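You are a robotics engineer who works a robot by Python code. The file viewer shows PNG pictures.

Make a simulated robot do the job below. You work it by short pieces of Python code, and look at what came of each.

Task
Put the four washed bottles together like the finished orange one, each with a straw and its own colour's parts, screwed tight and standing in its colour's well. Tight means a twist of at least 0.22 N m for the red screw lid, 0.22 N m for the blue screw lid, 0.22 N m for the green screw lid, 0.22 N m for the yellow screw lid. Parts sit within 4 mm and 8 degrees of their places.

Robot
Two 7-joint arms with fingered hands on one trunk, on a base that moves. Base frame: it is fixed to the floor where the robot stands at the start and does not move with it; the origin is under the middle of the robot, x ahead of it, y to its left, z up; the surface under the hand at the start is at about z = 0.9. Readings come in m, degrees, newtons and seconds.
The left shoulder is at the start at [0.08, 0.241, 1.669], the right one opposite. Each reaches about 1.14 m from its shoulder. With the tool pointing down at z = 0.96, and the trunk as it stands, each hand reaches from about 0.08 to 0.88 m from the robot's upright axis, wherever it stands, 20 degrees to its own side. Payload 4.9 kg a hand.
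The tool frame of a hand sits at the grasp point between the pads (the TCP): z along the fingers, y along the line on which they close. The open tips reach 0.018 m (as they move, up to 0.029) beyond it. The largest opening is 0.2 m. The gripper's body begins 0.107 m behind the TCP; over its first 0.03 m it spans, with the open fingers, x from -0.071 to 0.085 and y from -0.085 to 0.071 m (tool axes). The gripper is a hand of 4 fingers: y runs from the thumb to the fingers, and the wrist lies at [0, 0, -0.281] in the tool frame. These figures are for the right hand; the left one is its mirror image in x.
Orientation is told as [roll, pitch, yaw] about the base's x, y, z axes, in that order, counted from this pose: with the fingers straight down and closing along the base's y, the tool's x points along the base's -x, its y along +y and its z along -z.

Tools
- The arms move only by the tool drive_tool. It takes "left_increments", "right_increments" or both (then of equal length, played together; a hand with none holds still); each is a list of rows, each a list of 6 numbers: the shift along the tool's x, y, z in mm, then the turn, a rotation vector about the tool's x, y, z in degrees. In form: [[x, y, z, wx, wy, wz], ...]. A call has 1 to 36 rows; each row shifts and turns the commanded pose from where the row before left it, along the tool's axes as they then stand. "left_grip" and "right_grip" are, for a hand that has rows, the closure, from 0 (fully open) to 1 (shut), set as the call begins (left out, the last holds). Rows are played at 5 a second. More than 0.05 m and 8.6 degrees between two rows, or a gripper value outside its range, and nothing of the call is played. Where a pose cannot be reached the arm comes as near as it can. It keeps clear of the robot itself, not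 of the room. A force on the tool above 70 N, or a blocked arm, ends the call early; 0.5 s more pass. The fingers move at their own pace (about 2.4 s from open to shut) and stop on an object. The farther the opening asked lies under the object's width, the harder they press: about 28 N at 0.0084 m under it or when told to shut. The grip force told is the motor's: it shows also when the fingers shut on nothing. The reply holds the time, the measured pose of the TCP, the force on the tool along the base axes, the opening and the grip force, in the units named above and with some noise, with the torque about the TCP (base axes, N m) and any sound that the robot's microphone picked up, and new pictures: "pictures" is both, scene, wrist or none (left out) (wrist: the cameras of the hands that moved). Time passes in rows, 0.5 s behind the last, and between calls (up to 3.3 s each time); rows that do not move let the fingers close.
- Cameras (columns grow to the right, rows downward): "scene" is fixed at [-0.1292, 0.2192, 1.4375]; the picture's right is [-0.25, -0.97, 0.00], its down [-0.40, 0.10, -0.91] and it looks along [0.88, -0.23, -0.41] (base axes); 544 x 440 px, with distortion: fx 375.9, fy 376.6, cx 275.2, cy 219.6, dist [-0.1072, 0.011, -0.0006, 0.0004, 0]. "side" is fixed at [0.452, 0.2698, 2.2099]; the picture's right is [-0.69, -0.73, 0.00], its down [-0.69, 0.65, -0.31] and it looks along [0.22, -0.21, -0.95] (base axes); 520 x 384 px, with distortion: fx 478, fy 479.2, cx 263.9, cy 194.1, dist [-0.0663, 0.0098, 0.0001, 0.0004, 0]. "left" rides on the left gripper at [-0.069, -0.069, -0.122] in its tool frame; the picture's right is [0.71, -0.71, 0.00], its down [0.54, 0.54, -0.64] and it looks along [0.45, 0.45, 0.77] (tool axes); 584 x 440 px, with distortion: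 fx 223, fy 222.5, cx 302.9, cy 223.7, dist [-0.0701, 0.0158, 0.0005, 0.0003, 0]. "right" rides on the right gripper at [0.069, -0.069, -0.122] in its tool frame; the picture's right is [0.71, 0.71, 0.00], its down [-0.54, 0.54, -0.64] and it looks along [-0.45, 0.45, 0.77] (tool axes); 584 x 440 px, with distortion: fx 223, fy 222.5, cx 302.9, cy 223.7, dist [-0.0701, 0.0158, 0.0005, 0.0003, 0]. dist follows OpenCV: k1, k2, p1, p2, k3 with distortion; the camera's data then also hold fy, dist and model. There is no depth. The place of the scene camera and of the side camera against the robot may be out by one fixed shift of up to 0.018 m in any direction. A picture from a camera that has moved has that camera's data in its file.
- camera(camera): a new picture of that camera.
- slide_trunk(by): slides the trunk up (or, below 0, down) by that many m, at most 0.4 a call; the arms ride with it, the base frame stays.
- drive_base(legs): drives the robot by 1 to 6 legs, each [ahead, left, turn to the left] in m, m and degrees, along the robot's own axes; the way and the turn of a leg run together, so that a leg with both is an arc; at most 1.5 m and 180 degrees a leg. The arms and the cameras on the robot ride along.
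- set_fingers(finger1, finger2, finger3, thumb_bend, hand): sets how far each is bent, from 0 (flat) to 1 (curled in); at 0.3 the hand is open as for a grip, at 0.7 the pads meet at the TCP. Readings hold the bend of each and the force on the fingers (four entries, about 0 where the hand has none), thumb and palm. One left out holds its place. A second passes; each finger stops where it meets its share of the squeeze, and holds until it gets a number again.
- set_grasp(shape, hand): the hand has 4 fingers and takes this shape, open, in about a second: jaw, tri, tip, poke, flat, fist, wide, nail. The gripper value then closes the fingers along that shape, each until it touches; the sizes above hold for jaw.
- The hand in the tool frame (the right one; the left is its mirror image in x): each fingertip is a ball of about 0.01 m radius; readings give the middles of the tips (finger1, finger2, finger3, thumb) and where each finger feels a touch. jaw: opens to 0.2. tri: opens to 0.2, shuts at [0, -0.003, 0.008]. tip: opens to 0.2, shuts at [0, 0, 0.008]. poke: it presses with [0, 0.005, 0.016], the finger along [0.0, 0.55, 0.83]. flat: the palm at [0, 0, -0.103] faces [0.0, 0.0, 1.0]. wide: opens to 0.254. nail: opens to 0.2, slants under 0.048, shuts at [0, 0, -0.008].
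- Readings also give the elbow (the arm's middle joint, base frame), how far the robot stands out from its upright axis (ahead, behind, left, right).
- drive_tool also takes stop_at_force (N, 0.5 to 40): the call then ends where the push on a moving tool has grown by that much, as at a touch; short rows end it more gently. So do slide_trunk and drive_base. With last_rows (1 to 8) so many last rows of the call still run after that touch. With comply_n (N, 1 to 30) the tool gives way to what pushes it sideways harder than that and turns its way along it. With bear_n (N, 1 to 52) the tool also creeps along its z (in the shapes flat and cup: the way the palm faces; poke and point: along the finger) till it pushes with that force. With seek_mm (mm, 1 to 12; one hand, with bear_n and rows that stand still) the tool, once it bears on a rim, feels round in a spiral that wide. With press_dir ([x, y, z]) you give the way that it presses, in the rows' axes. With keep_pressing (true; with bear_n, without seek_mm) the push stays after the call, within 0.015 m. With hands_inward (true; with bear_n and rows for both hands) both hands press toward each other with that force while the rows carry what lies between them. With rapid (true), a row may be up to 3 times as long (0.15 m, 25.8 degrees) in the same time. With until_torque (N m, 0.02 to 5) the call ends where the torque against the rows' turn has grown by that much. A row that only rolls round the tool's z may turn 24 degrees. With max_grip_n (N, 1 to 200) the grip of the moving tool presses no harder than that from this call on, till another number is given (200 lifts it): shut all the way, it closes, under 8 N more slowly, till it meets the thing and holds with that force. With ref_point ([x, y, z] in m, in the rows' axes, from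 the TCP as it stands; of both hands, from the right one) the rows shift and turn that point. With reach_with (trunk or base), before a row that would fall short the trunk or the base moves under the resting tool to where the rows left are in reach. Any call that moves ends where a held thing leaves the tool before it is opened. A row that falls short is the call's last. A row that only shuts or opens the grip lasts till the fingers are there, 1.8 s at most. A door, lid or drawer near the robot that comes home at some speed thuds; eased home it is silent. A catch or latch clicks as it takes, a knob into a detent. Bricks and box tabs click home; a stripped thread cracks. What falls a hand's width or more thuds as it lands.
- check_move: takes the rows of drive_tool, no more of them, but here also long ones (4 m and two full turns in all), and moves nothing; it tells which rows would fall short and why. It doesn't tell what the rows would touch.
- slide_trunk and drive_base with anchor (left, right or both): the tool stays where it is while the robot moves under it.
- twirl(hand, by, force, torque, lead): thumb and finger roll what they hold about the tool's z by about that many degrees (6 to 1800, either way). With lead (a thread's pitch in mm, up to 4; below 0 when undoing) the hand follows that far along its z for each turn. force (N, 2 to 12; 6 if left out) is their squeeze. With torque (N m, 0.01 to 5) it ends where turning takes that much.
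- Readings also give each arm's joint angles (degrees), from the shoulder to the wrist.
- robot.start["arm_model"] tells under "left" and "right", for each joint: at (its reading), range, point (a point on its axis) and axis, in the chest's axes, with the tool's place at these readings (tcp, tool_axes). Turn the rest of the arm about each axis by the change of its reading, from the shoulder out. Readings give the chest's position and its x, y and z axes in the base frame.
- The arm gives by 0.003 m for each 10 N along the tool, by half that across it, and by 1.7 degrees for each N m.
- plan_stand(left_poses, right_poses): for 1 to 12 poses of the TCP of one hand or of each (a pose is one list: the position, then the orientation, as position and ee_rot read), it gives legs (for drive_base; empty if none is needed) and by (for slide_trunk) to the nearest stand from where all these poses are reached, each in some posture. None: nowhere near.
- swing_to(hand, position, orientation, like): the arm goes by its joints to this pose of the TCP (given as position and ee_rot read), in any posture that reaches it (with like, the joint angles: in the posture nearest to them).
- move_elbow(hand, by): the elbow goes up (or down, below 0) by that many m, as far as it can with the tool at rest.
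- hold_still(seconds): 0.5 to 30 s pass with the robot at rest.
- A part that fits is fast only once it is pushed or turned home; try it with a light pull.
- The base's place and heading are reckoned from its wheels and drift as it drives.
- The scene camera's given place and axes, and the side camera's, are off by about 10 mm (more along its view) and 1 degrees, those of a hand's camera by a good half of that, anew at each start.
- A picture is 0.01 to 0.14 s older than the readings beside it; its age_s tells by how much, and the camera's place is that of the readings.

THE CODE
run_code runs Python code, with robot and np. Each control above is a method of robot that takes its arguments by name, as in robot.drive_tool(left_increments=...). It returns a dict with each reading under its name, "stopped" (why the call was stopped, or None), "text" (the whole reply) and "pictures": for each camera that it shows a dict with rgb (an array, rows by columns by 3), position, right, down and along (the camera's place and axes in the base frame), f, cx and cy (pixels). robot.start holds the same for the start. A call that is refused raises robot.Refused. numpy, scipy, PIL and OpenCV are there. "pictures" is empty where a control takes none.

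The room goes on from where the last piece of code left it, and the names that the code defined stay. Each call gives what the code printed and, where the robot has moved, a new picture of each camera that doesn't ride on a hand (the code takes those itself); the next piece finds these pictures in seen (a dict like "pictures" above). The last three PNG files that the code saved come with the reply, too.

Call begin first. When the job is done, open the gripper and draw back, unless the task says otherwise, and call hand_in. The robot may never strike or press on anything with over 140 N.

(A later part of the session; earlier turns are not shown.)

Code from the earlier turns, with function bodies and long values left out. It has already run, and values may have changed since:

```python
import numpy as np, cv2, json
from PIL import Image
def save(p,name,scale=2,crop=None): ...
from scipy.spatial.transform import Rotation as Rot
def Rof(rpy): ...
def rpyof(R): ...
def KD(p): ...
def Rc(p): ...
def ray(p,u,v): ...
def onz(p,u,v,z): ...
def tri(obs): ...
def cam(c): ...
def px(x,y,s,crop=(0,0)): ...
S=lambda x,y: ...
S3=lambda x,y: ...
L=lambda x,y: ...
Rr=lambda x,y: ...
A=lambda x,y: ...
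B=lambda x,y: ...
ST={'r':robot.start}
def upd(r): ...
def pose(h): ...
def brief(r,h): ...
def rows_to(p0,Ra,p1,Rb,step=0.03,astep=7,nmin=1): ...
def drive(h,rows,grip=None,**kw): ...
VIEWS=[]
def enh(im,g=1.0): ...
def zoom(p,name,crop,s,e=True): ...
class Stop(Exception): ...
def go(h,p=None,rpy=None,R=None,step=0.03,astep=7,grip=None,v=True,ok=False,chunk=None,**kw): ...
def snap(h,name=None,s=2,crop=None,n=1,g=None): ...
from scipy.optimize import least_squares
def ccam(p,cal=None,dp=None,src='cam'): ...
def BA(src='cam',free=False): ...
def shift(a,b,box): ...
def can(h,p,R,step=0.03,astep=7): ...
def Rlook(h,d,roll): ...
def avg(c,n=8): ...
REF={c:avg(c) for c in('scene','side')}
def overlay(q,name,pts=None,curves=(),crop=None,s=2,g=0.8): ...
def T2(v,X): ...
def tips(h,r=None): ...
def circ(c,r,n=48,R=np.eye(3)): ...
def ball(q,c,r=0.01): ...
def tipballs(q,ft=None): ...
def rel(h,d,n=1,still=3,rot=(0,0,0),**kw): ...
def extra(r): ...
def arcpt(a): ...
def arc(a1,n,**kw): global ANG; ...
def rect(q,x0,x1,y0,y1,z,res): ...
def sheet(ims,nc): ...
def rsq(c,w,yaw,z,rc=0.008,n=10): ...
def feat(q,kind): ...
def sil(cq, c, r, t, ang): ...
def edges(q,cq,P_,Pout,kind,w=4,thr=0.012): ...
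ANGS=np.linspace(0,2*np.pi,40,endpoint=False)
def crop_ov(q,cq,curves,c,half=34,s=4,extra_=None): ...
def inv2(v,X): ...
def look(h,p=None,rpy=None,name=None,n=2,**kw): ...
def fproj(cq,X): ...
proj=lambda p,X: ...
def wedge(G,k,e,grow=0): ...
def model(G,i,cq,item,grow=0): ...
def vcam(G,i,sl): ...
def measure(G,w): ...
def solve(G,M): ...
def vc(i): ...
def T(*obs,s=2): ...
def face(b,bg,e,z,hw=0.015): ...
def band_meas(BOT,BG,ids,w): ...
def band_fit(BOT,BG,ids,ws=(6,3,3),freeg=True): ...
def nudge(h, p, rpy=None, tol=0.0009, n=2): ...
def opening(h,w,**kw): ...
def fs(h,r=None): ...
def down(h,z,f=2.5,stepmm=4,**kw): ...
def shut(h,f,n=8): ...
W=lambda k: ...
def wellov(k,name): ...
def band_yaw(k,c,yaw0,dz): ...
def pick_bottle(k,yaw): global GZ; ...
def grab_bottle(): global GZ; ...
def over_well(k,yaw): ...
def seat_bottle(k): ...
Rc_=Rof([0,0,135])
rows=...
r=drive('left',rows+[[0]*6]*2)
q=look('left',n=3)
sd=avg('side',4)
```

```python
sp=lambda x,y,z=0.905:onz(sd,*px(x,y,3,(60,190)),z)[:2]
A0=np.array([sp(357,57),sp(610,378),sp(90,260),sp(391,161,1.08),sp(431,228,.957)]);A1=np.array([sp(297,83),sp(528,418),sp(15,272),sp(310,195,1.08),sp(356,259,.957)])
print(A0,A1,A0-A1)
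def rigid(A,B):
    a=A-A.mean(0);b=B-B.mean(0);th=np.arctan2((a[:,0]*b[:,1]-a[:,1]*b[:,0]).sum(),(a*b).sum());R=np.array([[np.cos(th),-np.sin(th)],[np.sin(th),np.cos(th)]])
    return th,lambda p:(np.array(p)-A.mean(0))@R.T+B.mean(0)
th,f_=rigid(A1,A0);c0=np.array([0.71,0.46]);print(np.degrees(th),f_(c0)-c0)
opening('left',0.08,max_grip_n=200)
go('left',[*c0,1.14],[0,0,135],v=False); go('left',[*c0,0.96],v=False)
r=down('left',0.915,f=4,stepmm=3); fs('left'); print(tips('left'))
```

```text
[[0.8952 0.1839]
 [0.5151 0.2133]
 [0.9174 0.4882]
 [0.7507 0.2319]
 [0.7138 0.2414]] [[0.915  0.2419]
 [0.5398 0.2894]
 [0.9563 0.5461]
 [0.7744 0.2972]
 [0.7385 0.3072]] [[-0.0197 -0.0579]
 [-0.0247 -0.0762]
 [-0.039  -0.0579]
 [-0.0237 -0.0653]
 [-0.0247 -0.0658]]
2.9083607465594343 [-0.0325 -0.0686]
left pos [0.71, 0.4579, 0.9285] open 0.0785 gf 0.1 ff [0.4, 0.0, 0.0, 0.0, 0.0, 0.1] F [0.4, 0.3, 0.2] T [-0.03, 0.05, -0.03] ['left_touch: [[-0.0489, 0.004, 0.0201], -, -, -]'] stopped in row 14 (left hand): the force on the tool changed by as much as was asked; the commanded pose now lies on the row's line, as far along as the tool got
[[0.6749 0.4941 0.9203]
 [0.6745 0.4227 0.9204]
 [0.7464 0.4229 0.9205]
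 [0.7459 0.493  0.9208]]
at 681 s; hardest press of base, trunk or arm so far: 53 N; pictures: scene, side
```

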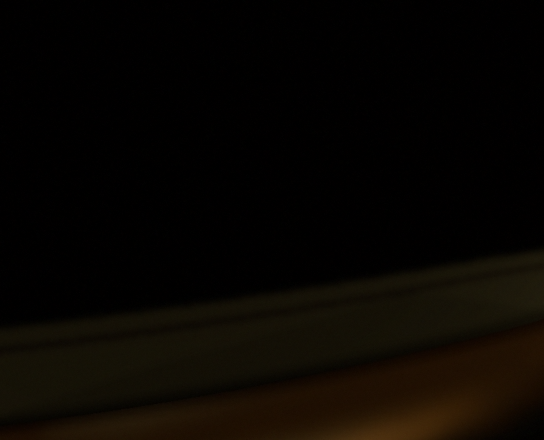

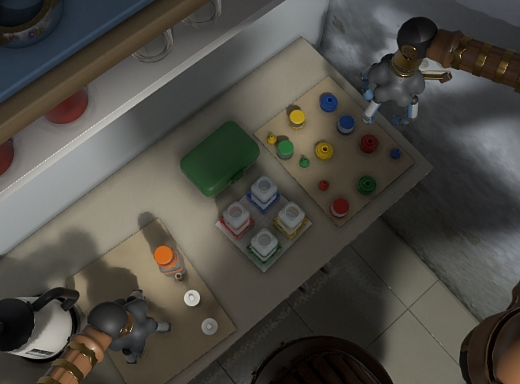

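```python
r=drive('left',[[0]*6]*6,bear_n=14); fs('left')
def slide(d,dyaw,n):
    t,R=pose('left');rows=rows_to(t,R,t+[d[0],d[1],0],Rot.from_euler('z',dyaw,degrees=True).as_matrix()@R,nmin=n)
    r=drive('left',rows+[[0]*6]*2,bear_n=14); fs('left')
slide(np.array([-0.0325,-0.0686])*0.75,2.2,24)
sd=avg('side',4)
Image.fromarray(np.hstack([cv2.resize(enh(p['rgb'][190:384,60:280]),None,fx=3,fy=3,interpolation=cv2.INTER_CUBIC) for p in (REF['side'],sd)])).save('b.png')
```

```text
left pos [0.7104, 0.458, 0.9262] open 0.0828 gf 0.1 ff [6.6, 3.0, 4.2, 0.0, 0.0, 0.0] F [-0.46, 0.5, 13.07] T [-0.04, 0.2, -0.05] ['left_touch: [[-0.0492, -0.0023, 0.0195], [0.0, 0.0485, 0.0194], [0.0488, -0.0006, 0.019], -]'] None
left pos [0.6856, 0.407, 0.9279] open 0.0799 gf 0.1 ff [2.3, 5.3, 4.6, 0.0, 1.8, 0.0] F [1.96, 4.09, 14.0] T [-0.08, 0.02, 0.02] ['left_touch: [[-0.0479, -0.0006, 0.0195], [-0.0017, 0.0504, 0.0194], [0.0487, -0.0011, 0.0188], [-0.0015, -0.0534, 0.0183]]'] None
at 688 s; hardest press of base, trunk or arm so far: 53 N; pictures: scene, side, b.png
```

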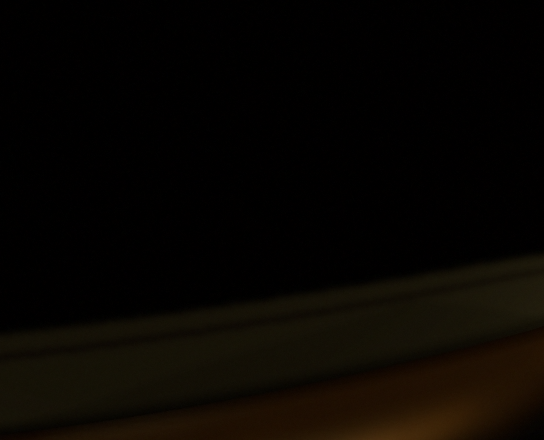

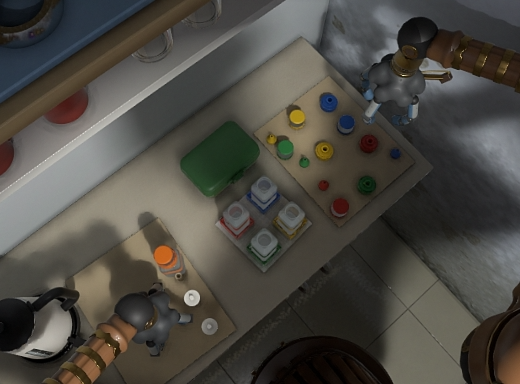

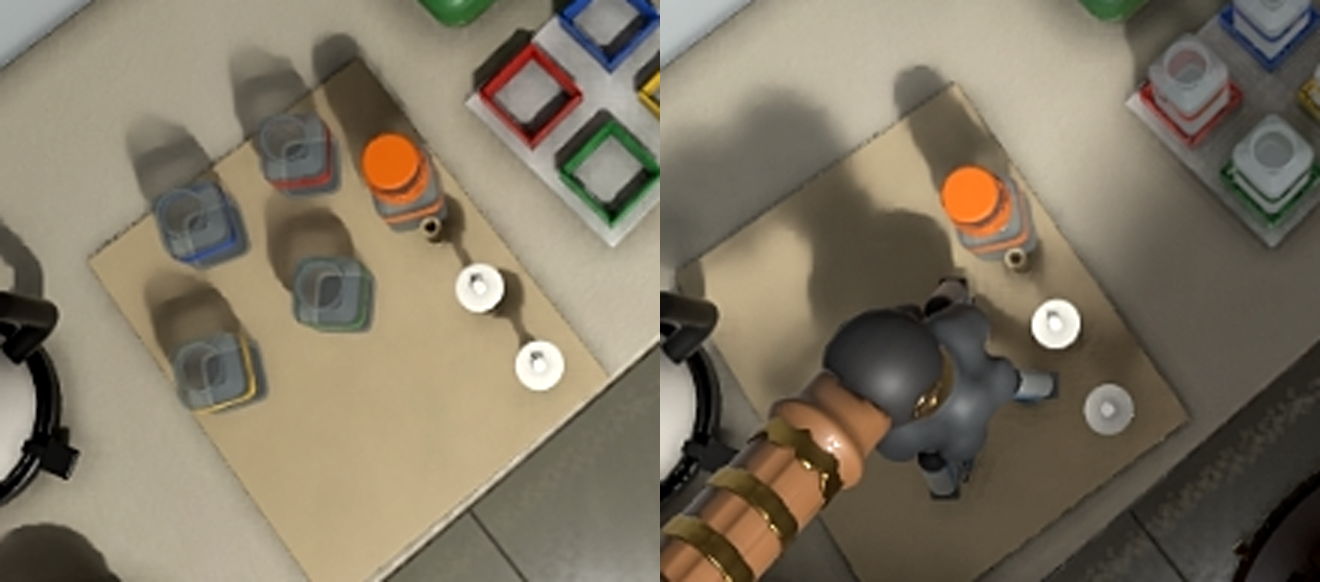

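```python
rel('left',[0,0,6],n=2,still=0); rel('left',[4,15,10],n=3,still=0,stop_at_force=4)
r=rel('left',[0,0,190],n=19,still=0,stop_at_force=4); fs('left')
opening('left',0.16,max_grip_n=200)
def fitcirc(ids,c,r,kind,t=0.0015,ws=(8,4,3),freez=True,freer=True,thr=0.008,show=None,mask=None):
    x=np.r_[c,r]
    for w in ws:
        Ms=[]
        for i in ids:
            q=VIEWS[i];cq=vc(i);E,n,ok,gm=edges(q,cq,sil(cq,x[:3],x[3],t,ANGS),sil(cq,x[:3],x[3]+.002,t,ANGS),kind,w=w,thr=thr)
            if mask is not None: ok&=mask(cq,x)
            Ms.append((cq,E,n,ok))
        x0=x.copy()
        res=lambda x:np.r_[np.concatenate([((proj(cq,sil(cq,x[:3],x[3],t,ANGS))-E)*n).sum(1)[ok] for cq,E,n,ok in Ms]),(x-x0)*[30,30,30 if freez else 1e5,30 if freer else 1e5]]
        s=least_squares(res,x,loss='cauchy',f_scale=.5 if w<5 else 1.5,x_scale=.001);x=s.x
    print('circle',x,'med px %.2f'%np.median(np.abs(s.fun)),[int(m[3].sum()) for m in Ms])
    if show is not None:
        for i,(cq,E,n,ok) in zip(ids,Ms): show.append(crop_ov(VIEWS[i],cq,[sil(cq,x[:3],x[3],t,ANGS)],x[:3],45,3,E[ok]))
    return x
ids=[]
for p_,y in (([0.625,0.33,1.125],135),([0.625,0.33,1.125],45),([0.625,0.33,1.125],-35)):
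    look('left',p_,[0,0,y],n=3);ids.append(len(VIEWS)-1)
ims=[]
g1=np.r_[sp(448,408,1.025)-[0.003,0.008],1.025];g2=np.r_[sp(395,324,1.025)-[0.003,0.008],1.025];print(g1,g2)
S1=fitcirc(ids,g1,.0195,'w',show=ims);S2=fitcirc(ids,g2,.0195,'w',show=ims)
Image.fromarray(sheet(ims,3)).save('a.png')
```

```text
left pos [0.6872, 0.42, 1.1266] open 0.0796 gf 0.0 ff [0.1, 0.0, 0.1, 0.0, 0.0, 0.1] F [0.4, 0.5, 0.1] T [0.0, 0.0, -0.01] [] None
view 82 [0.626  0.3349 1.1239] [  0.1371   0.0733 135.195 ]
view 83 [0.6243 0.3281 1.1259] [-0.2157 -0.2014 44.9616]
view 84 [0.6241 0.3318 1.1246] [  0.1207   0.251  -34.6707]
[0.5785 0.3211 1.025 ] [0.6578 0.3084 1.025 ]
circle [0.5762 0.3215 1.0281 0.0196] med px 0.25 [39, 35, 40]
circle [0.6549 0.3073 1.0279 0.0199] med px 0.22 [40, 40, 40]
at 711 s; hardest press of base, trunk or arm so far: 53 N; pictures: scene, side, a.png
```

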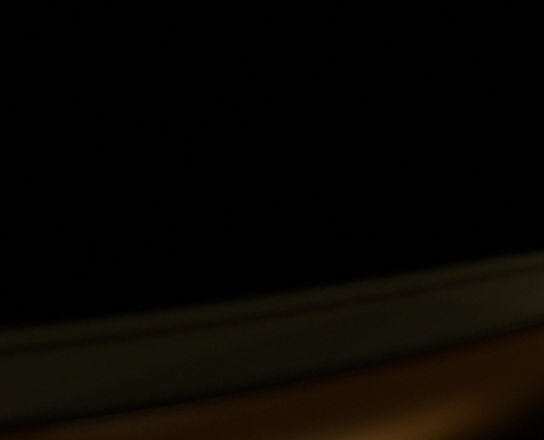

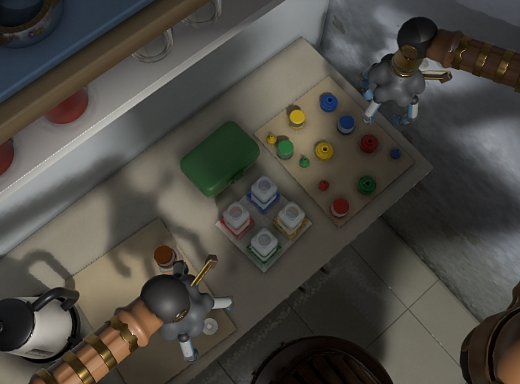

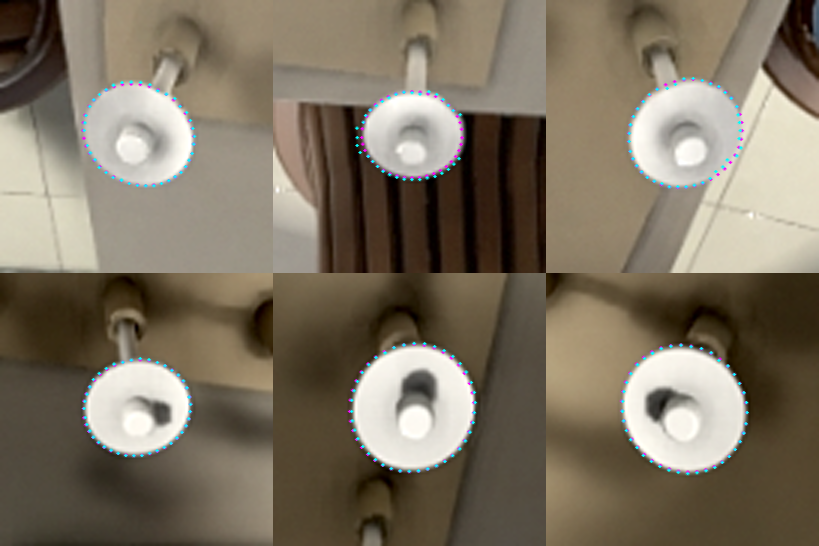

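```python
def pick_straw(S_,yaw):
    opening('left',0.060,max_grip_n=200)
    go('left',[*S_[:2],1.125],[0,0,yaw],v=False); go('left',[*S_[:2],1.07],v=False); nudge('left',[*S_[:2],1.062],[0,0,yaw],n=1)
    look('left',n=2); ims=[]; x=fitcirc([len(VIEWS)-1],S_[:3],S_[3],'w',freez=False,ws=(5,3),show=ims)
    e=x[:2]-VIEWS[-1]['tcp'][:2]; print('offset',e*1000)
    assert np.linalg.norm(e)<0.005
    rel('left',[e[0]*1000,e[1]*1000,0],still=0)
    r=down('left',S_[2]-0.001+0.008); assert not r['stopped']
    shut('left',6); 
    q=look('left',n=2); ims.append(cv2.resize(enh(q['rgb'][130:290,220:380],.8),None,fx=4,fy=4,interpolation=cv2.INTER_CUBIC))
    Image.fromarray(sheet(ims,2)).save('a.png')
pick_straw(S2,35)
```

```text
at [0.6548 0.3081 1.0615] err mm [ 0.2 -0.8  0.5] rot [-0.2  0.4 35.1]
view 85 [0.6545 0.3079 1.0612] [-0.1004  0.4168 35.0931]
circle [0.6551 0.3066 1.0279 0.0198] med px 0.09 [40]
offset [ 0.3597 -1.4484]
left pos [0.6579, 0.3062, 1.0364] open 0.0327 gf 6.3 ff [4.9, 7.4, 5.8, 0.1, 7.4, 0.0] F [0.24, -0.07, -0.14] T [-0.02, 0.0, -0.01] ['left_touch: [[-0.0178, 0.0003, 0.008], [0.0007, 0.0211, 0.0095], [0.021, 0.0, 0.0082], [0.0008, -0.018, 0.0081]]'] None
view 86 [0.6558 0.308  1.0352] [-0.0605  0.3843 34.9593]
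at 728 s; hardest press of base, trunk or arm so far: 53 N; pictures: scene, side, a.png
```

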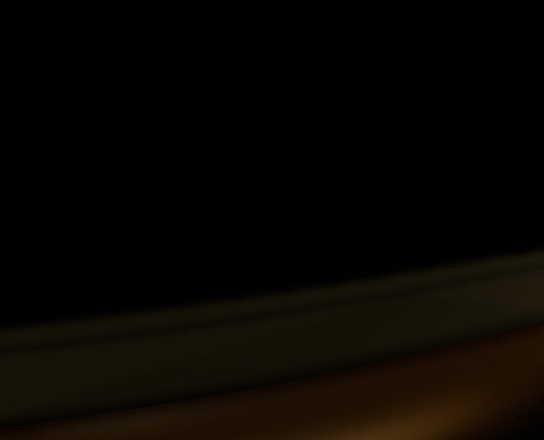

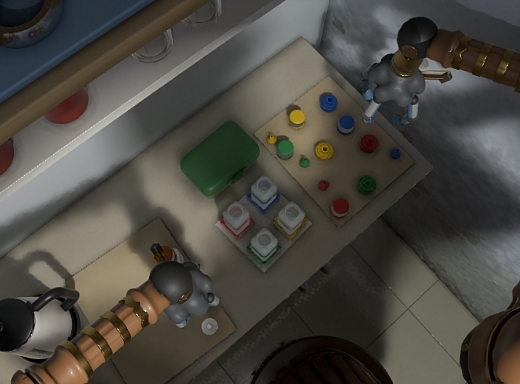

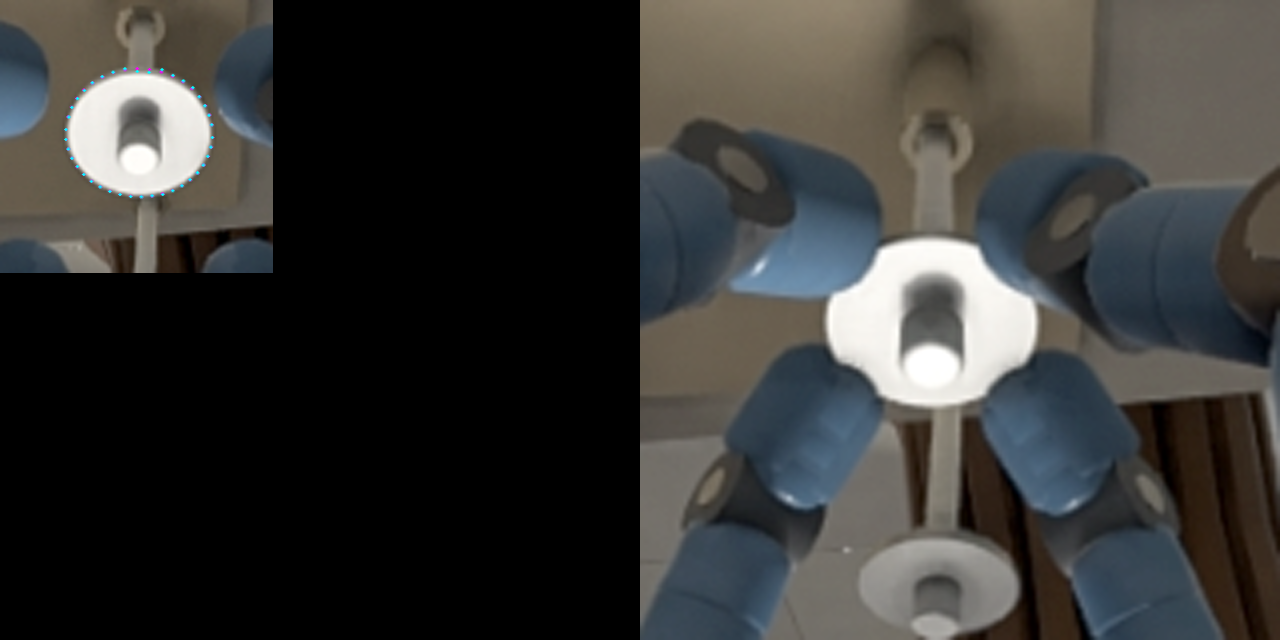

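```python
r=rel('left',[0,0,65],n=13,still=0,stop_at_force=3); fs('left'); assert not r['stopped']
go('left',[0.655,0.305,1.19],v=False); go('left',[0.665,0.14,1.19],[0,0,45],v=False)
go('left',[0.7415,0.082,1.19],[0,0,45],v=False); nudge('left',[0.7415,0.082,1.178],[0,0,45],n=1); fs('left')
q=look('left',n=3)
overlay(q,'a.png',curves=[circ([0.7415,0.082,1.034],.02),np.array([q['tcp']-[0,0,z] for z in np.linspace(0,.13,14)])],crop=(220,60,380,280),s=5)
```

```text
left pos [0.6568, 0.3059, 1.0998] open 0.0328 gf 6.1 ff [4.7, 7.7, 5.8, 0.0, 7.3, 0.1] F [1.1, -0.2, 0.2] T [0.01, -0.04, 0.0] ['left_touch: [[-0.0178, 0.0012, 0.0089], [-0.0008, 0.0212, 0.0092], [0.0214, 0.001, 0.0088], [0.0002, -0.0177, 0.0086]]'] None
at [0.7424 0.0825 1.1778] err mm [-0.9 -0.5  0.2] rot [ 0.2  0.1 45.3]
left pos [0.743, 0.0819, 1.1783] open 0.0307 gf 5.8 ff [4.9, 7.5, 5.5, 0.0, 6.8, 0.0] F [0.26, 0.04, -0.11] T [0.0, -0.03, 0.02] ['left_touch: [[-0.0181, 0.0021, 0.0094], [0.0008, 0.021, 0.0092], [0.0209, 0.0001, 0.0104], [0.0001, -0.018, 0.0109]]'] None
view 87 [0.7416 0.0831 1.1775] [ 0.2521  0.0557 45.2159]
at 738 s; hardest press of base, trunk or arm so far: 53 N; pictures: scene, side, a.png
```

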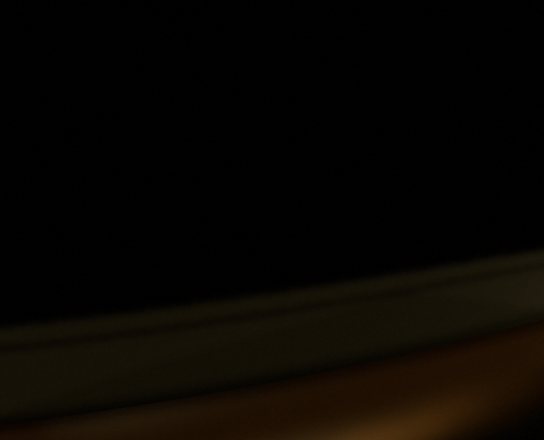

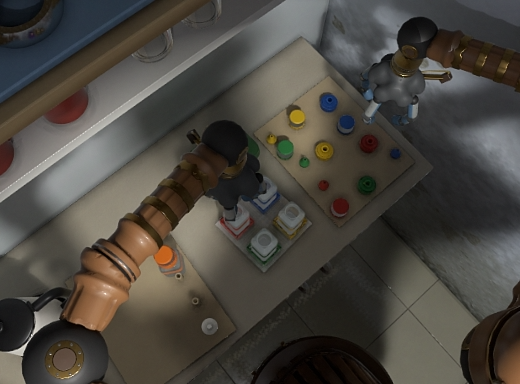

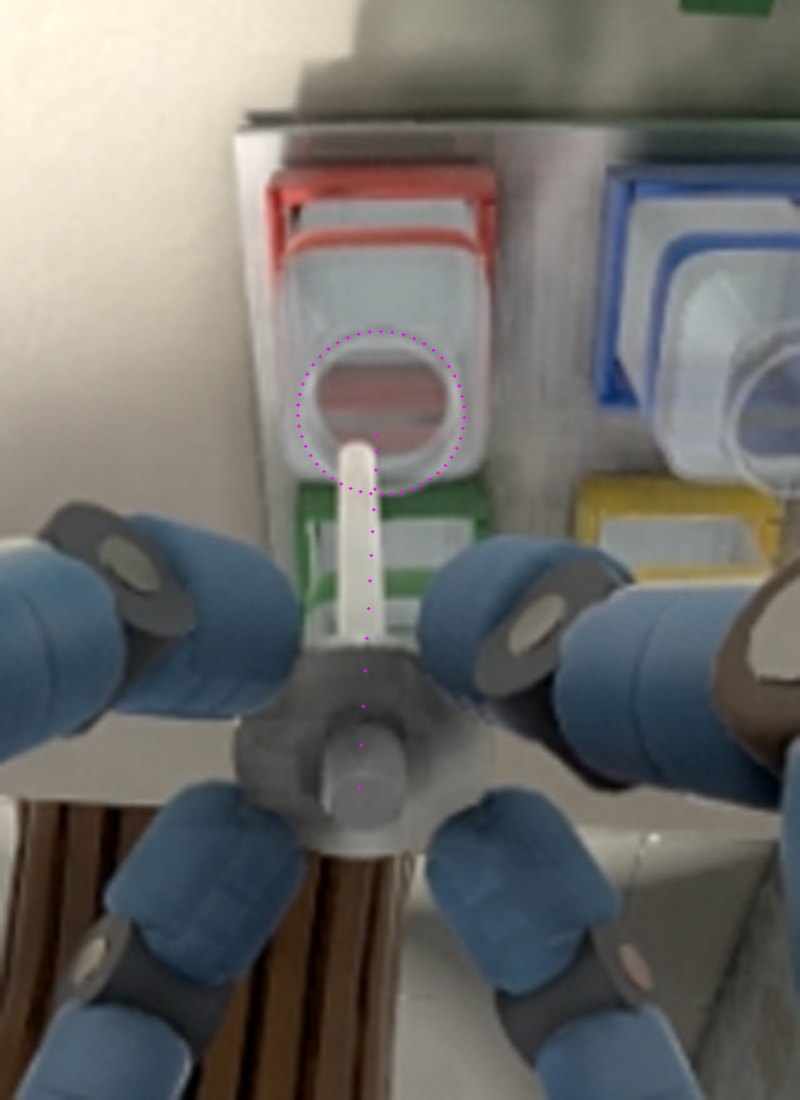

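```python
rel('left',[1,-3,0],still=0)
r=rel('left',[0,0,-50],n=10,still=0,stop_at_force=2.5); fs('left'); assert not r['stopped']
r=rel('left',[0,2,-65],n=9,still=0); fs('left')
nudge('left',[0.7435,0.082,1.058],[0,0,45],n=1)
q=look('left',n=3)
overlay(q,'a.png',curves=[circ([0.7415,0.082,1.034],.02)],crop=(230,130,370,270),s=7)
```

```text
left pos [0.7424, 0.0798, 1.1285] open 0.0306 gf 6.0 ff [4.9, 7.5, 5.4, 0.0, 6.8, 0.0] F [1.0, -0.1, -0.3] T [0.01, -0.02, 0.01] ['left_touch: [[-0.0185, 0.0025, 0.0088], [0.0011, 0.0209, 0.0088], [0.0207, 0.0, 0.0106], [0.0008, -0.0187, 0.0097]]'] None
left pos [0.7438, 0.0807, 1.0627] open 0.0308 gf 6.2 ff [4.7, 7.4, 4.6, 0.0, 7.4, 0.1] F [-0.8, -0.6, -0.3] T [-0.05, 0.04, 0.0] ['left_touch: [[-0.0166, 0.0024, 0.0076], [0.0013, 0.0205, 0.009], [0.0211, -0.0006, 0.0102], [0.0001, -0.0171, 0.0101]]'] None
at [0.7442 0.081  1.0587] err mm [-0.7  1.  -0.7] rot [ 0.1 -0.  45. ]
view 88 [0.7448 0.0822 1.0587] [ 0.09   -0.0236 44.9611]
at 747 s; hardest press of base, trunk or arm so far: 53 N; pictures: scene, side, a.png
```

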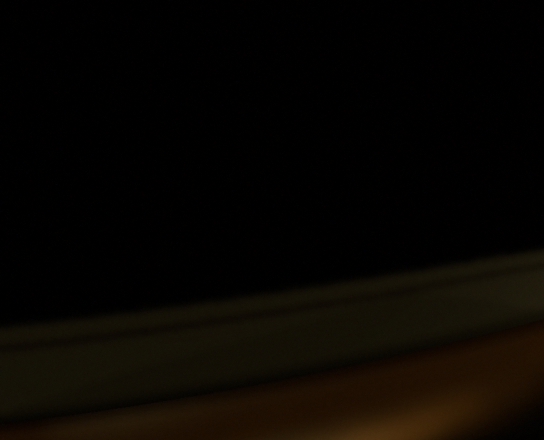

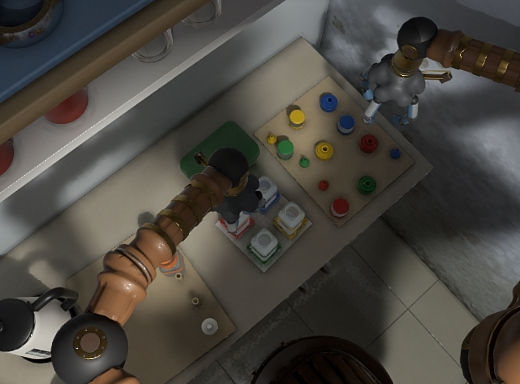

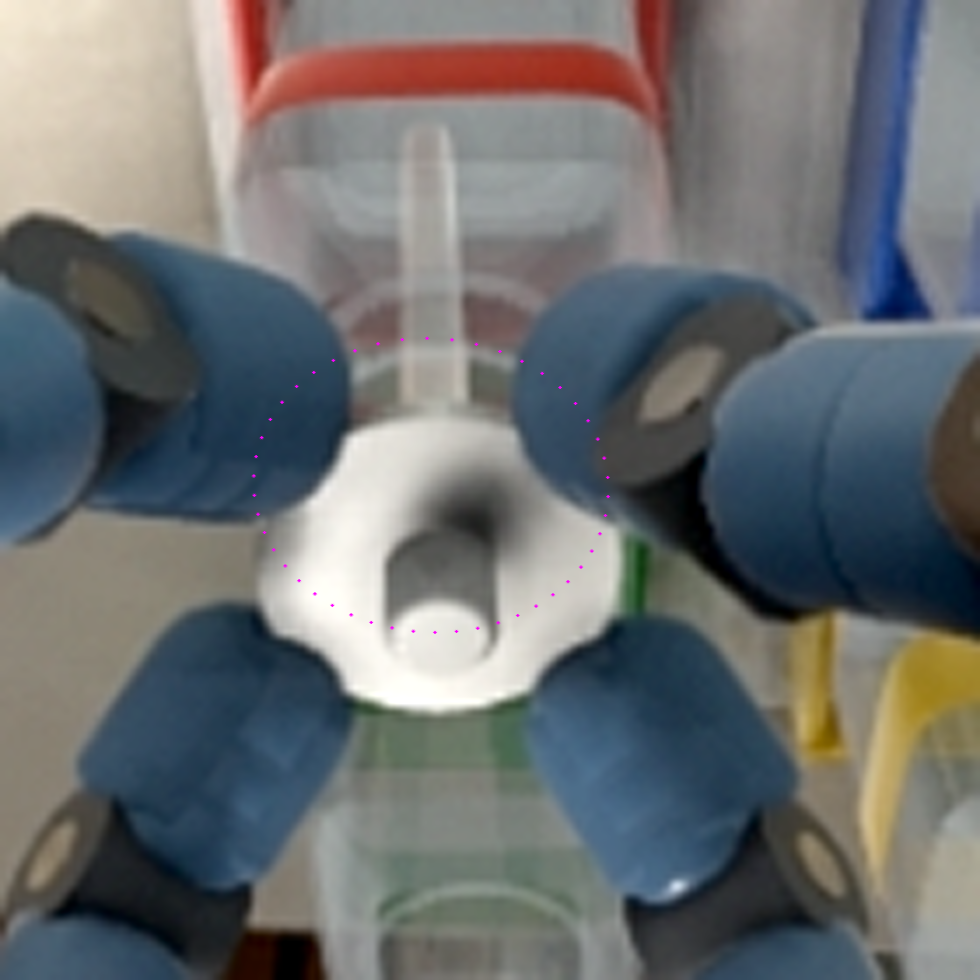

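```python
rel('left',[-1.5,0,0],still=0)
r=down('left',1.036,f=2,stepmm=1.5); fs('left')
opening('left',0.058,max_grip_n=200); fs('left')
rel('left',[0,0,30],n=5,still=0)
ids=[]
look('left',n=3); ids.append(len(VIEWS)-1)
look('left',[0.7415,0.082,1.075],[0,0,135],n=3); ids.append(len(VIEWS)-1)
ims=[];D_=fitcirc(ids,[0.741,0.081,1.036],.0197,'l',ws=(4,3),show=ims,thr=.004)
Image.fromarray(sheet([cv2.resize(enh(VIEWS[i]['rgb'][110:250,225:365],.9),None,fx=4,fy=4,interpolation=cv2.INTER_CUBIC) for i in ids]+ims,2)).save('a.png')
```

```text
left pos [0.7428, 0.0813, 1.0472] open 0.0319 gf 6.6 ff [4.6, 7.3, 4.9, 0.0, 7.7, 0.0] F [0.2, 0.2, 1.3] T [0.0, -0.03, -0.03] ['left_touch: [[-0.017, 0.0016, 0.0094], [0.0013, 0.0208, 0.0093], [0.0203, 0.0002, 0.0097], [-0.0001, -0.017, 0.0087]]'] stopped in row 10 (left hand): the force on the tool changed by as much as was asked; the commanded pose now lies on the row's line, as far along as the tool got
left pos [0.7427, 0.0813, 1.0469] open 0.0581 gf 0.1 ff [0.0, 0.1, 0.1, 0.0, 0.0, 0.1] F [0.14, -0.19, 0.41] T [0.02, 0.02, -0.01] [] None
view 89 [0.7427 0.0827 1.0778] [ 0.2133 -0.048  44.8217]
view 90 [0.7418 0.0835 1.076 ] [ -0.0814  -0.1105 134.7989]
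circle [0.7403 0.0811 1.0375 0.0199] med px 0.29 [35, 37]
at 758 s; hardest press of base, trunk or arm so far: 53 N; pictures: scene, side, a.png
```

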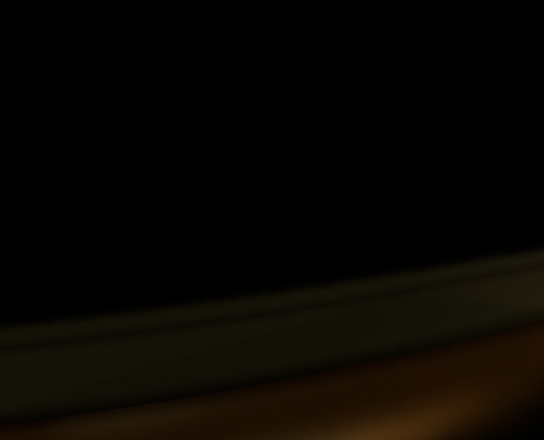

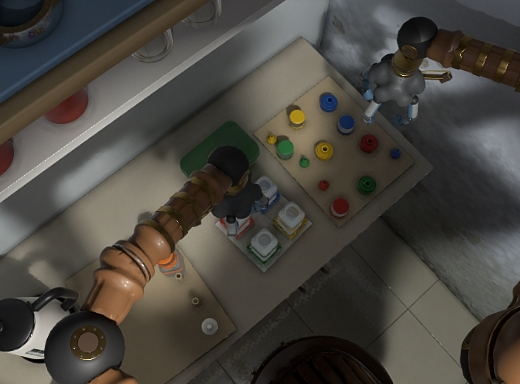

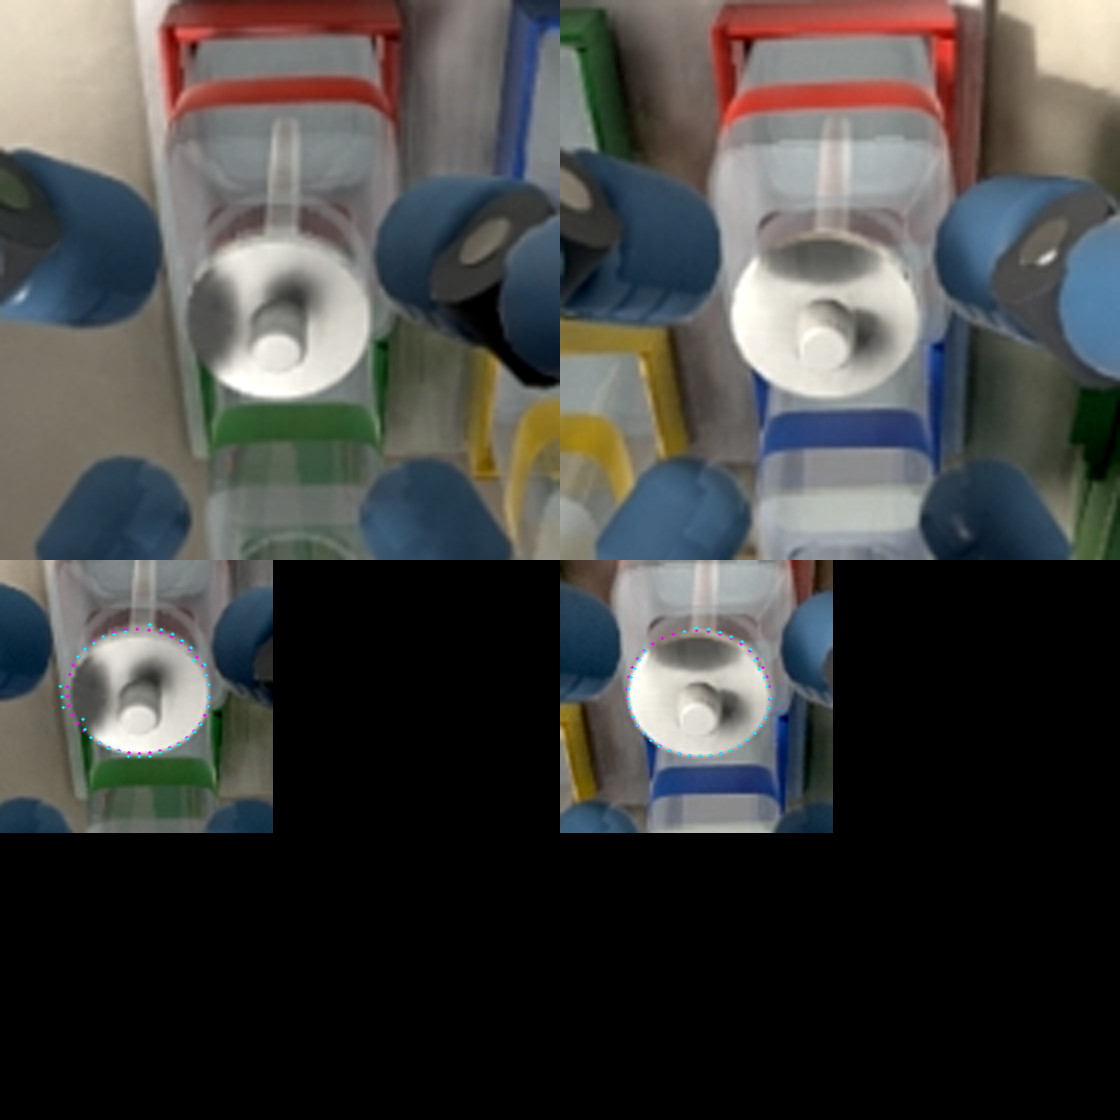

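```python
DISC={'r':D_.copy()}
go('left',[0.74,0.085,1.15],v=False); go('left',[0.60,0.28,1.15],[0,0,35],v=False)
pick_straw(S1,35)
r=rel('left',[0,0,65],n=13,still=0,stop_at_force=3); fs('left'); assert not r['stopped']
go('left',[0.577,0.32,1.195],v=False); go('left',[0.66,0.10,1.195],[0,0,45],v=False)
NB=np.array([0.7435,-0.0235])
go('left',[*NB,1.19],[0,0,45],v=False); nudge('left',[*NB,1.178],[0,0,45],n=1); fs('left')
q=look('left',n=3)
overlay(q,'b.png',curves=[circ([*NB,1.035],.02),np.array([q['tcp']-[0,0,z] for z in np.linspace(0,.13,14)])],crop=(220,60,380,280),s=5)
```

```text
at [0.5762 0.3212 1.061 ] err mm [-0.   0.3  1. ] rot [-0.3 -0.1 35.4]
view 91 [0.5762 0.322  1.0602] [-0.3255 -0.0973 35.3598]
circle [0.5761 0.3197 1.0281 0.0198] med px 0.23 [38]
offset [ 0.0644 -1.5315]
left pos [0.578, 0.3184, 1.0347] open 0.0349 gf 5.2 ff [5.7, 5.0, 5.7, 0.0, 4.6, 0.0] F [-0.02, -0.02, 0.13] T [-0.06, 0.02, -0.01] ['left_touch: [[-0.0194, 0.0006, 0.0081], [0.001, 0.0212, 0.0084], [0.0182, 0.0, 0.0078], [-0.0003, -0.0183, 0.0086]]'] None
view 92 [0.5773 0.3195 1.0332] [-0.3377 -0.0414 35.4089]
left pos [0.5761, 0.3189, 1.1004] open 0.0351 gf 6.1 ff [5.8, 5.2, 5.4, 0.0, 4.9, 0.0] F [0.5, 0.6, 0.2] T [0.01, 0.01, 0.03] ['left_touch: [[-0.0207, 0.0009, 0.0072], [0.001, 0.0207, 0.0087], [0.0186, 0.0004, 0.0089], [-0.0013, -0.0185, 0.0081]]'] None
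at [ 0.7441 -0.0223  1.1778] err mm [-0.6 -1.2  0.2] rot [ 0.1  0.1 45.3]
left pos [0.7442, -0.0232, 1.1784] open 0.0339 gf 6.3 ff [5.4, 4.7, 4.7, 0.1, 4.7, 0.1] F [-0.06, -0.28, -0.01] T [-0.02, 0.0, -0.01] ['left_touch: [[-0.0191, 0.001, 0.0072], [-0.0002, 0.0208, 0.007], [0.0183, 0.0009, 0.0095], [-0.0015, -0.0175, 0.0079]]'] None
view 93 [ 0.7439 -0.0213  1.1772] [ 0.0944  0.0466 45.3254]
at 786 s; hardest press of base, trunk or arm so far: 53 N; pictures: scene, side, a.png, b.png
```

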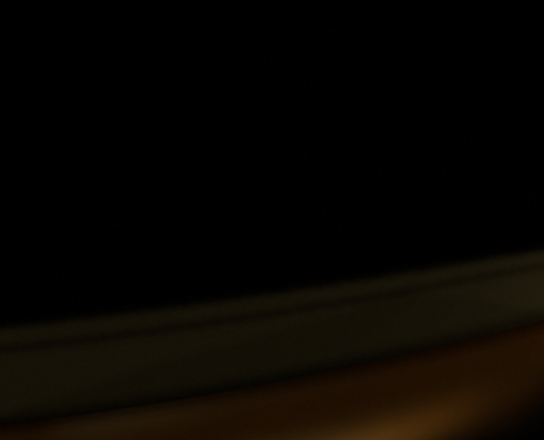

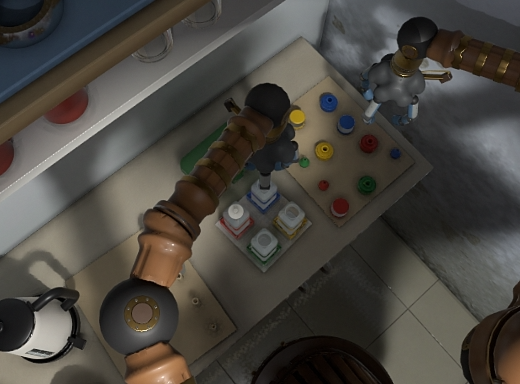

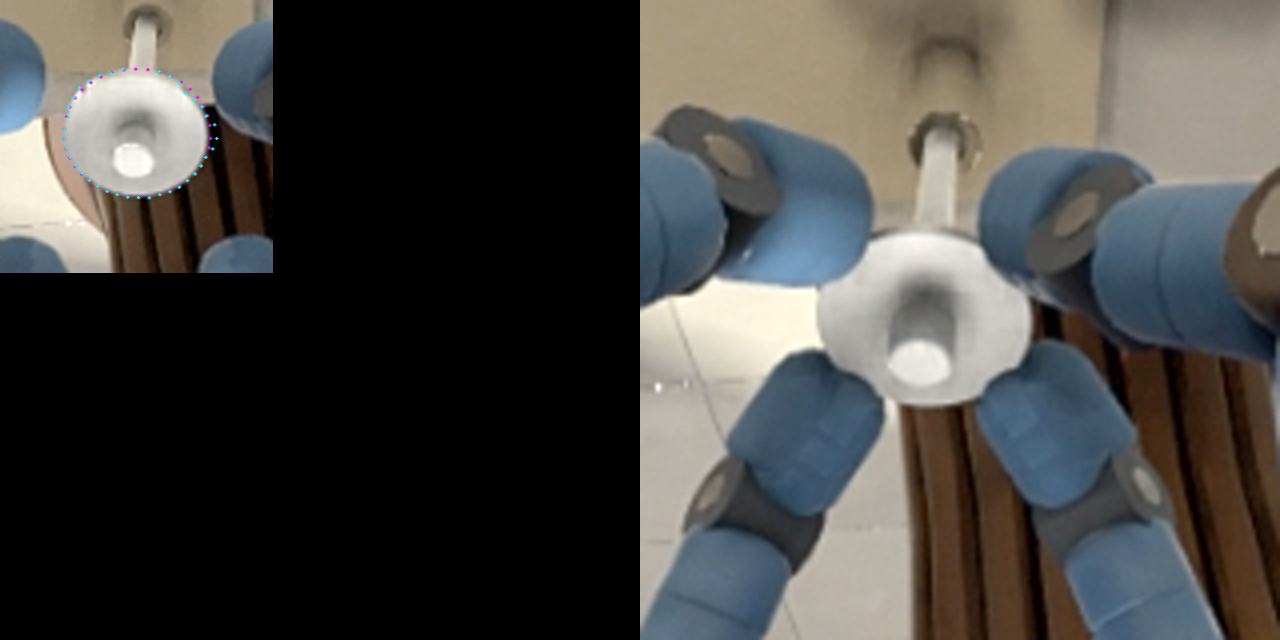

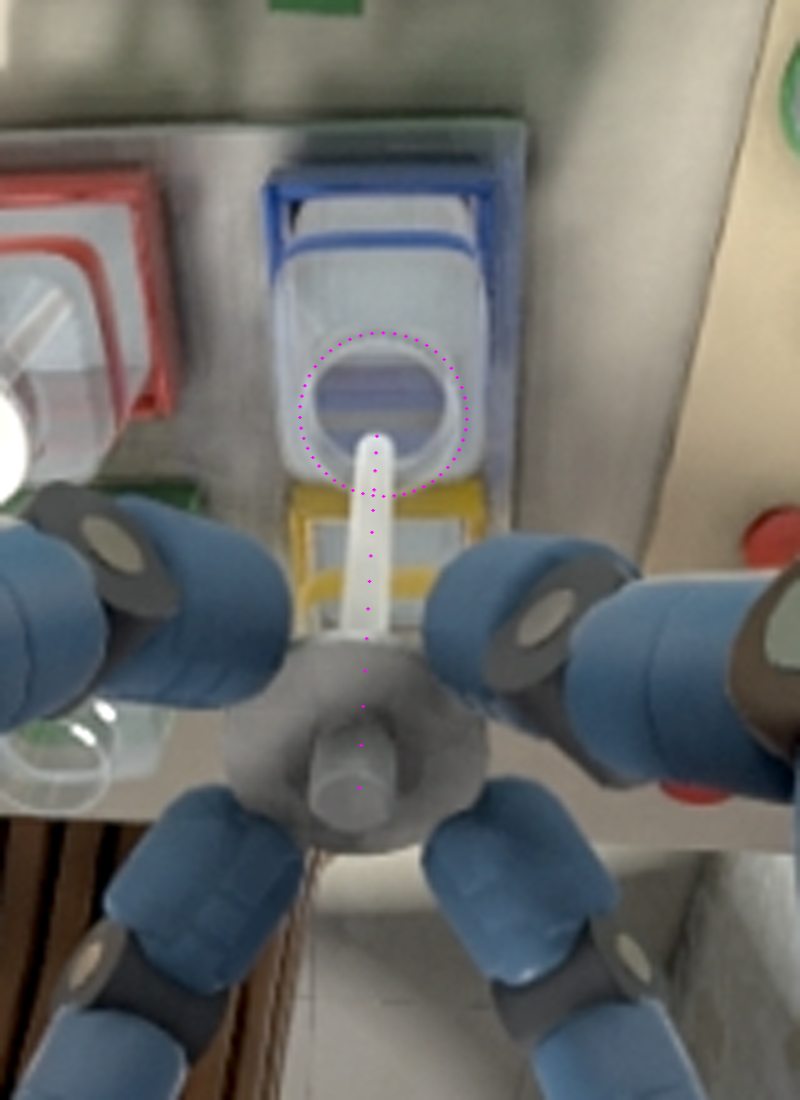

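```python
r=rel('left',[0,-1,-50],n=10,still=0,stop_at_force=2.5); assert not r['stopped']
r=rel('left',[0,0,-65],n=9,still=0)
nudge('left',[0.7441,-0.0241,1.056],[0,0,45],n=2,tol=0.0007)
r=down('left',1.036,f=2,stepmm=1.5); fs('left')
opening('left',0.058,max_grip_n=200)
rel('left',[0,0,30],n=5,still=0)
ids=[]
look('left',n=3); ids.append(len(VIEWS)-1)
look('left',[*NB,1.075],[0,0,135],n=3); ids.append(len(VIEWS)-1)
ims=[];DISC['b']=fitcirc(ids,[*NB,1.037],.0197,'l',ws=(4,3),show=ims,thr=.004)
Image.fromarray(sheet([cv2.resize(enh(VIEWS[i]['rgb'][110:250,225:365],.9),None,fx=4,fy=4,interpolation=cv2.INTER_CUBIC) for i in ids],2)).save('a.png')
```

```text
at [ 0.7444 -0.0238  1.0565] err mm [-0.3 -0.3 -0.5] rot [ 0.1  0.1 45.2]
left pos [0.7444, -0.0238, 1.0458] open 0.0352 gf 6.1 ff [5.0, 5.0, 4.7, 0.1, 5.4, 0.0] F [0.8, -0.7, 1.6] T [0.0, -0.02, 0.01] ['left_touch: [[-0.0193, 0.0012, 0.008], [0.0011, 0.0204, 0.0078], [0.0193, 0.0, 0.0081], [-0.0012, -0.0177, 0.0082]]'] stopped in row 10 (left hand): the force on the tool changed by as much as was asked; the commanded pose now lies on the row's line, as far along as the tool got
view 94 [ 0.7441 -0.0214  1.0745] [ 0.1038  0.0714 45.3034]
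view 95 [ 0.7437 -0.0224  1.0764] [ -0.0827   0.1144 134.7102]
circle [ 0.7433 -0.0208  1.0376  0.02  ] med px 0.24 [35, 30]
at 803 s; hardest press of base, trunk or arm so far: 53 N; pictures: scene, side, a.png
```

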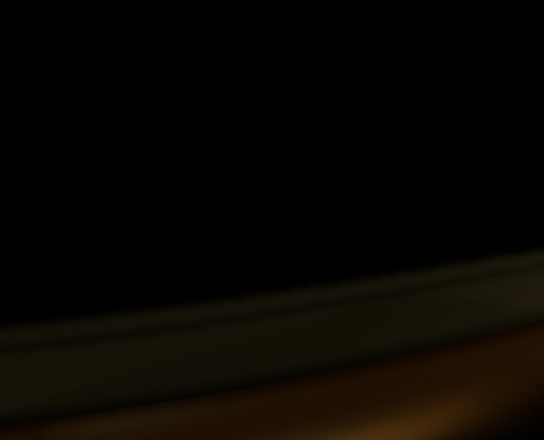

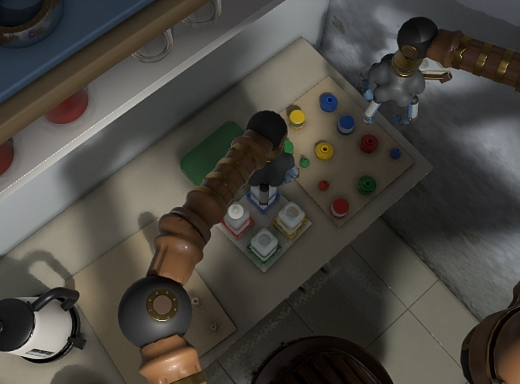

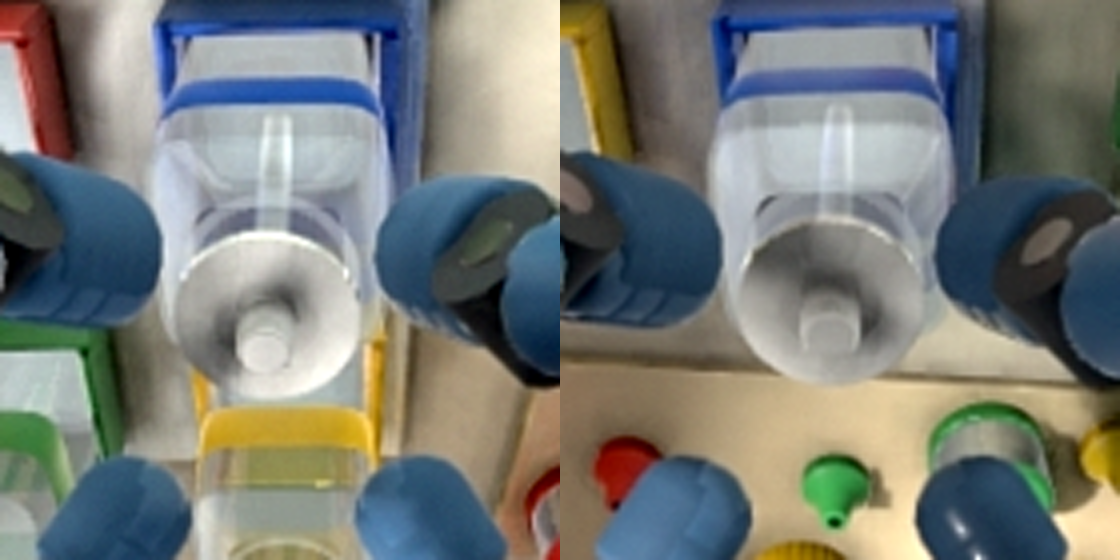

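```python
nudge('left',[0.7435,-0.0225,1.065],[0,0,135],n=1); r=down('left',1.042); assert not r['stopped']
shut('left',4); opening('left',0.058,max_grip_n=200); rel('left',[0,0,32],n=4,still=0)
look('left',n=2); ia=len(VIEWS)-1
look('left',[*NB,1.075],[0,0,45],n=2); DISC['b']=fitcirc([ia,ia+1],[*NB,1.037],.0197,'l',ws=(4,3),thr=.004)
ims=[cv2.resize(enh(VIEWS[i]['rgb'][110:250,225:365],.9),None,fx=4,fy=4,interpolation=cv2.INTER_CUBIC) for i in (ia+1,ia)]
go('left',[0.74,-0.02,1.14],v=False); go('left',[0.655,0.305,1.14],[0,0,35],v=False)
look('left',[0.655,0.305,1.04],[0,0,35],n=2); ib=len(VIEWS)-1
ims.append(cv2.resize(enh(VIEWS[ib]['rgb'][80:220,225:365],.9),None,fx=4,fy=4,interpolation=cv2.INTER_CUBIC))
Image.fromarray(sheet(ims,3)).save('a.png')
print(T((83,*((np.array(proj(vc(83),[.655,.307,.957])[0])+.5)*2-.5)),(82,*((np.array(proj(vc(82),[.655,.307,.957])[0])+.5)*2-.5))))
overlay(VIEWS[ib],'b.png',curves=[circ([.655,.305,.957],.008,16),circ([.655,.305,.908],.008,16)],crop=(225,80,365,220),s=6)
```

```text
at [ 0.7437 -0.0228  1.065 ] err mm [-0.2  0.3  0. ] rot [ -0.    0.  135.1]
left pos [0.7429, -0.0233, 1.0429] open 0.0319 gf 3.9 ff [4.8, 3.6, 5.6, 0.1, 5.4, 0.0] F [0.93, -0.06, 1.66] T [0.0, -0.09, 0.0] ['left_touch: [[-0.0199, 0.0005, 0.0081], [0.0002, 0.0188, 0.0087], [0.0182, 0.0009, 0.0085], [-0.0006, -0.0198, 0.0076]]'] None
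view 96 [ 0.743  -0.022   1.0747] [ -0.1423  -0.0558 135.0705]
view 97 [ 0.7428 -0.0228  1.0754] [-0.1193  0.0707 45.1212]
circle [ 0.743  -0.0213  1.0368  0.0201] med px 0.19 [29, 34]
view 98 [0.6519 0.3079 1.0372] [ 0.1743  0.0922 35.0385]
(array([0.655, 0.307, 0.957]), [0.0, 0.0])
at 824 s; hardest press of base, trunk or arm so far: 53 N; pictures: scene, side, a.png, b.png
```

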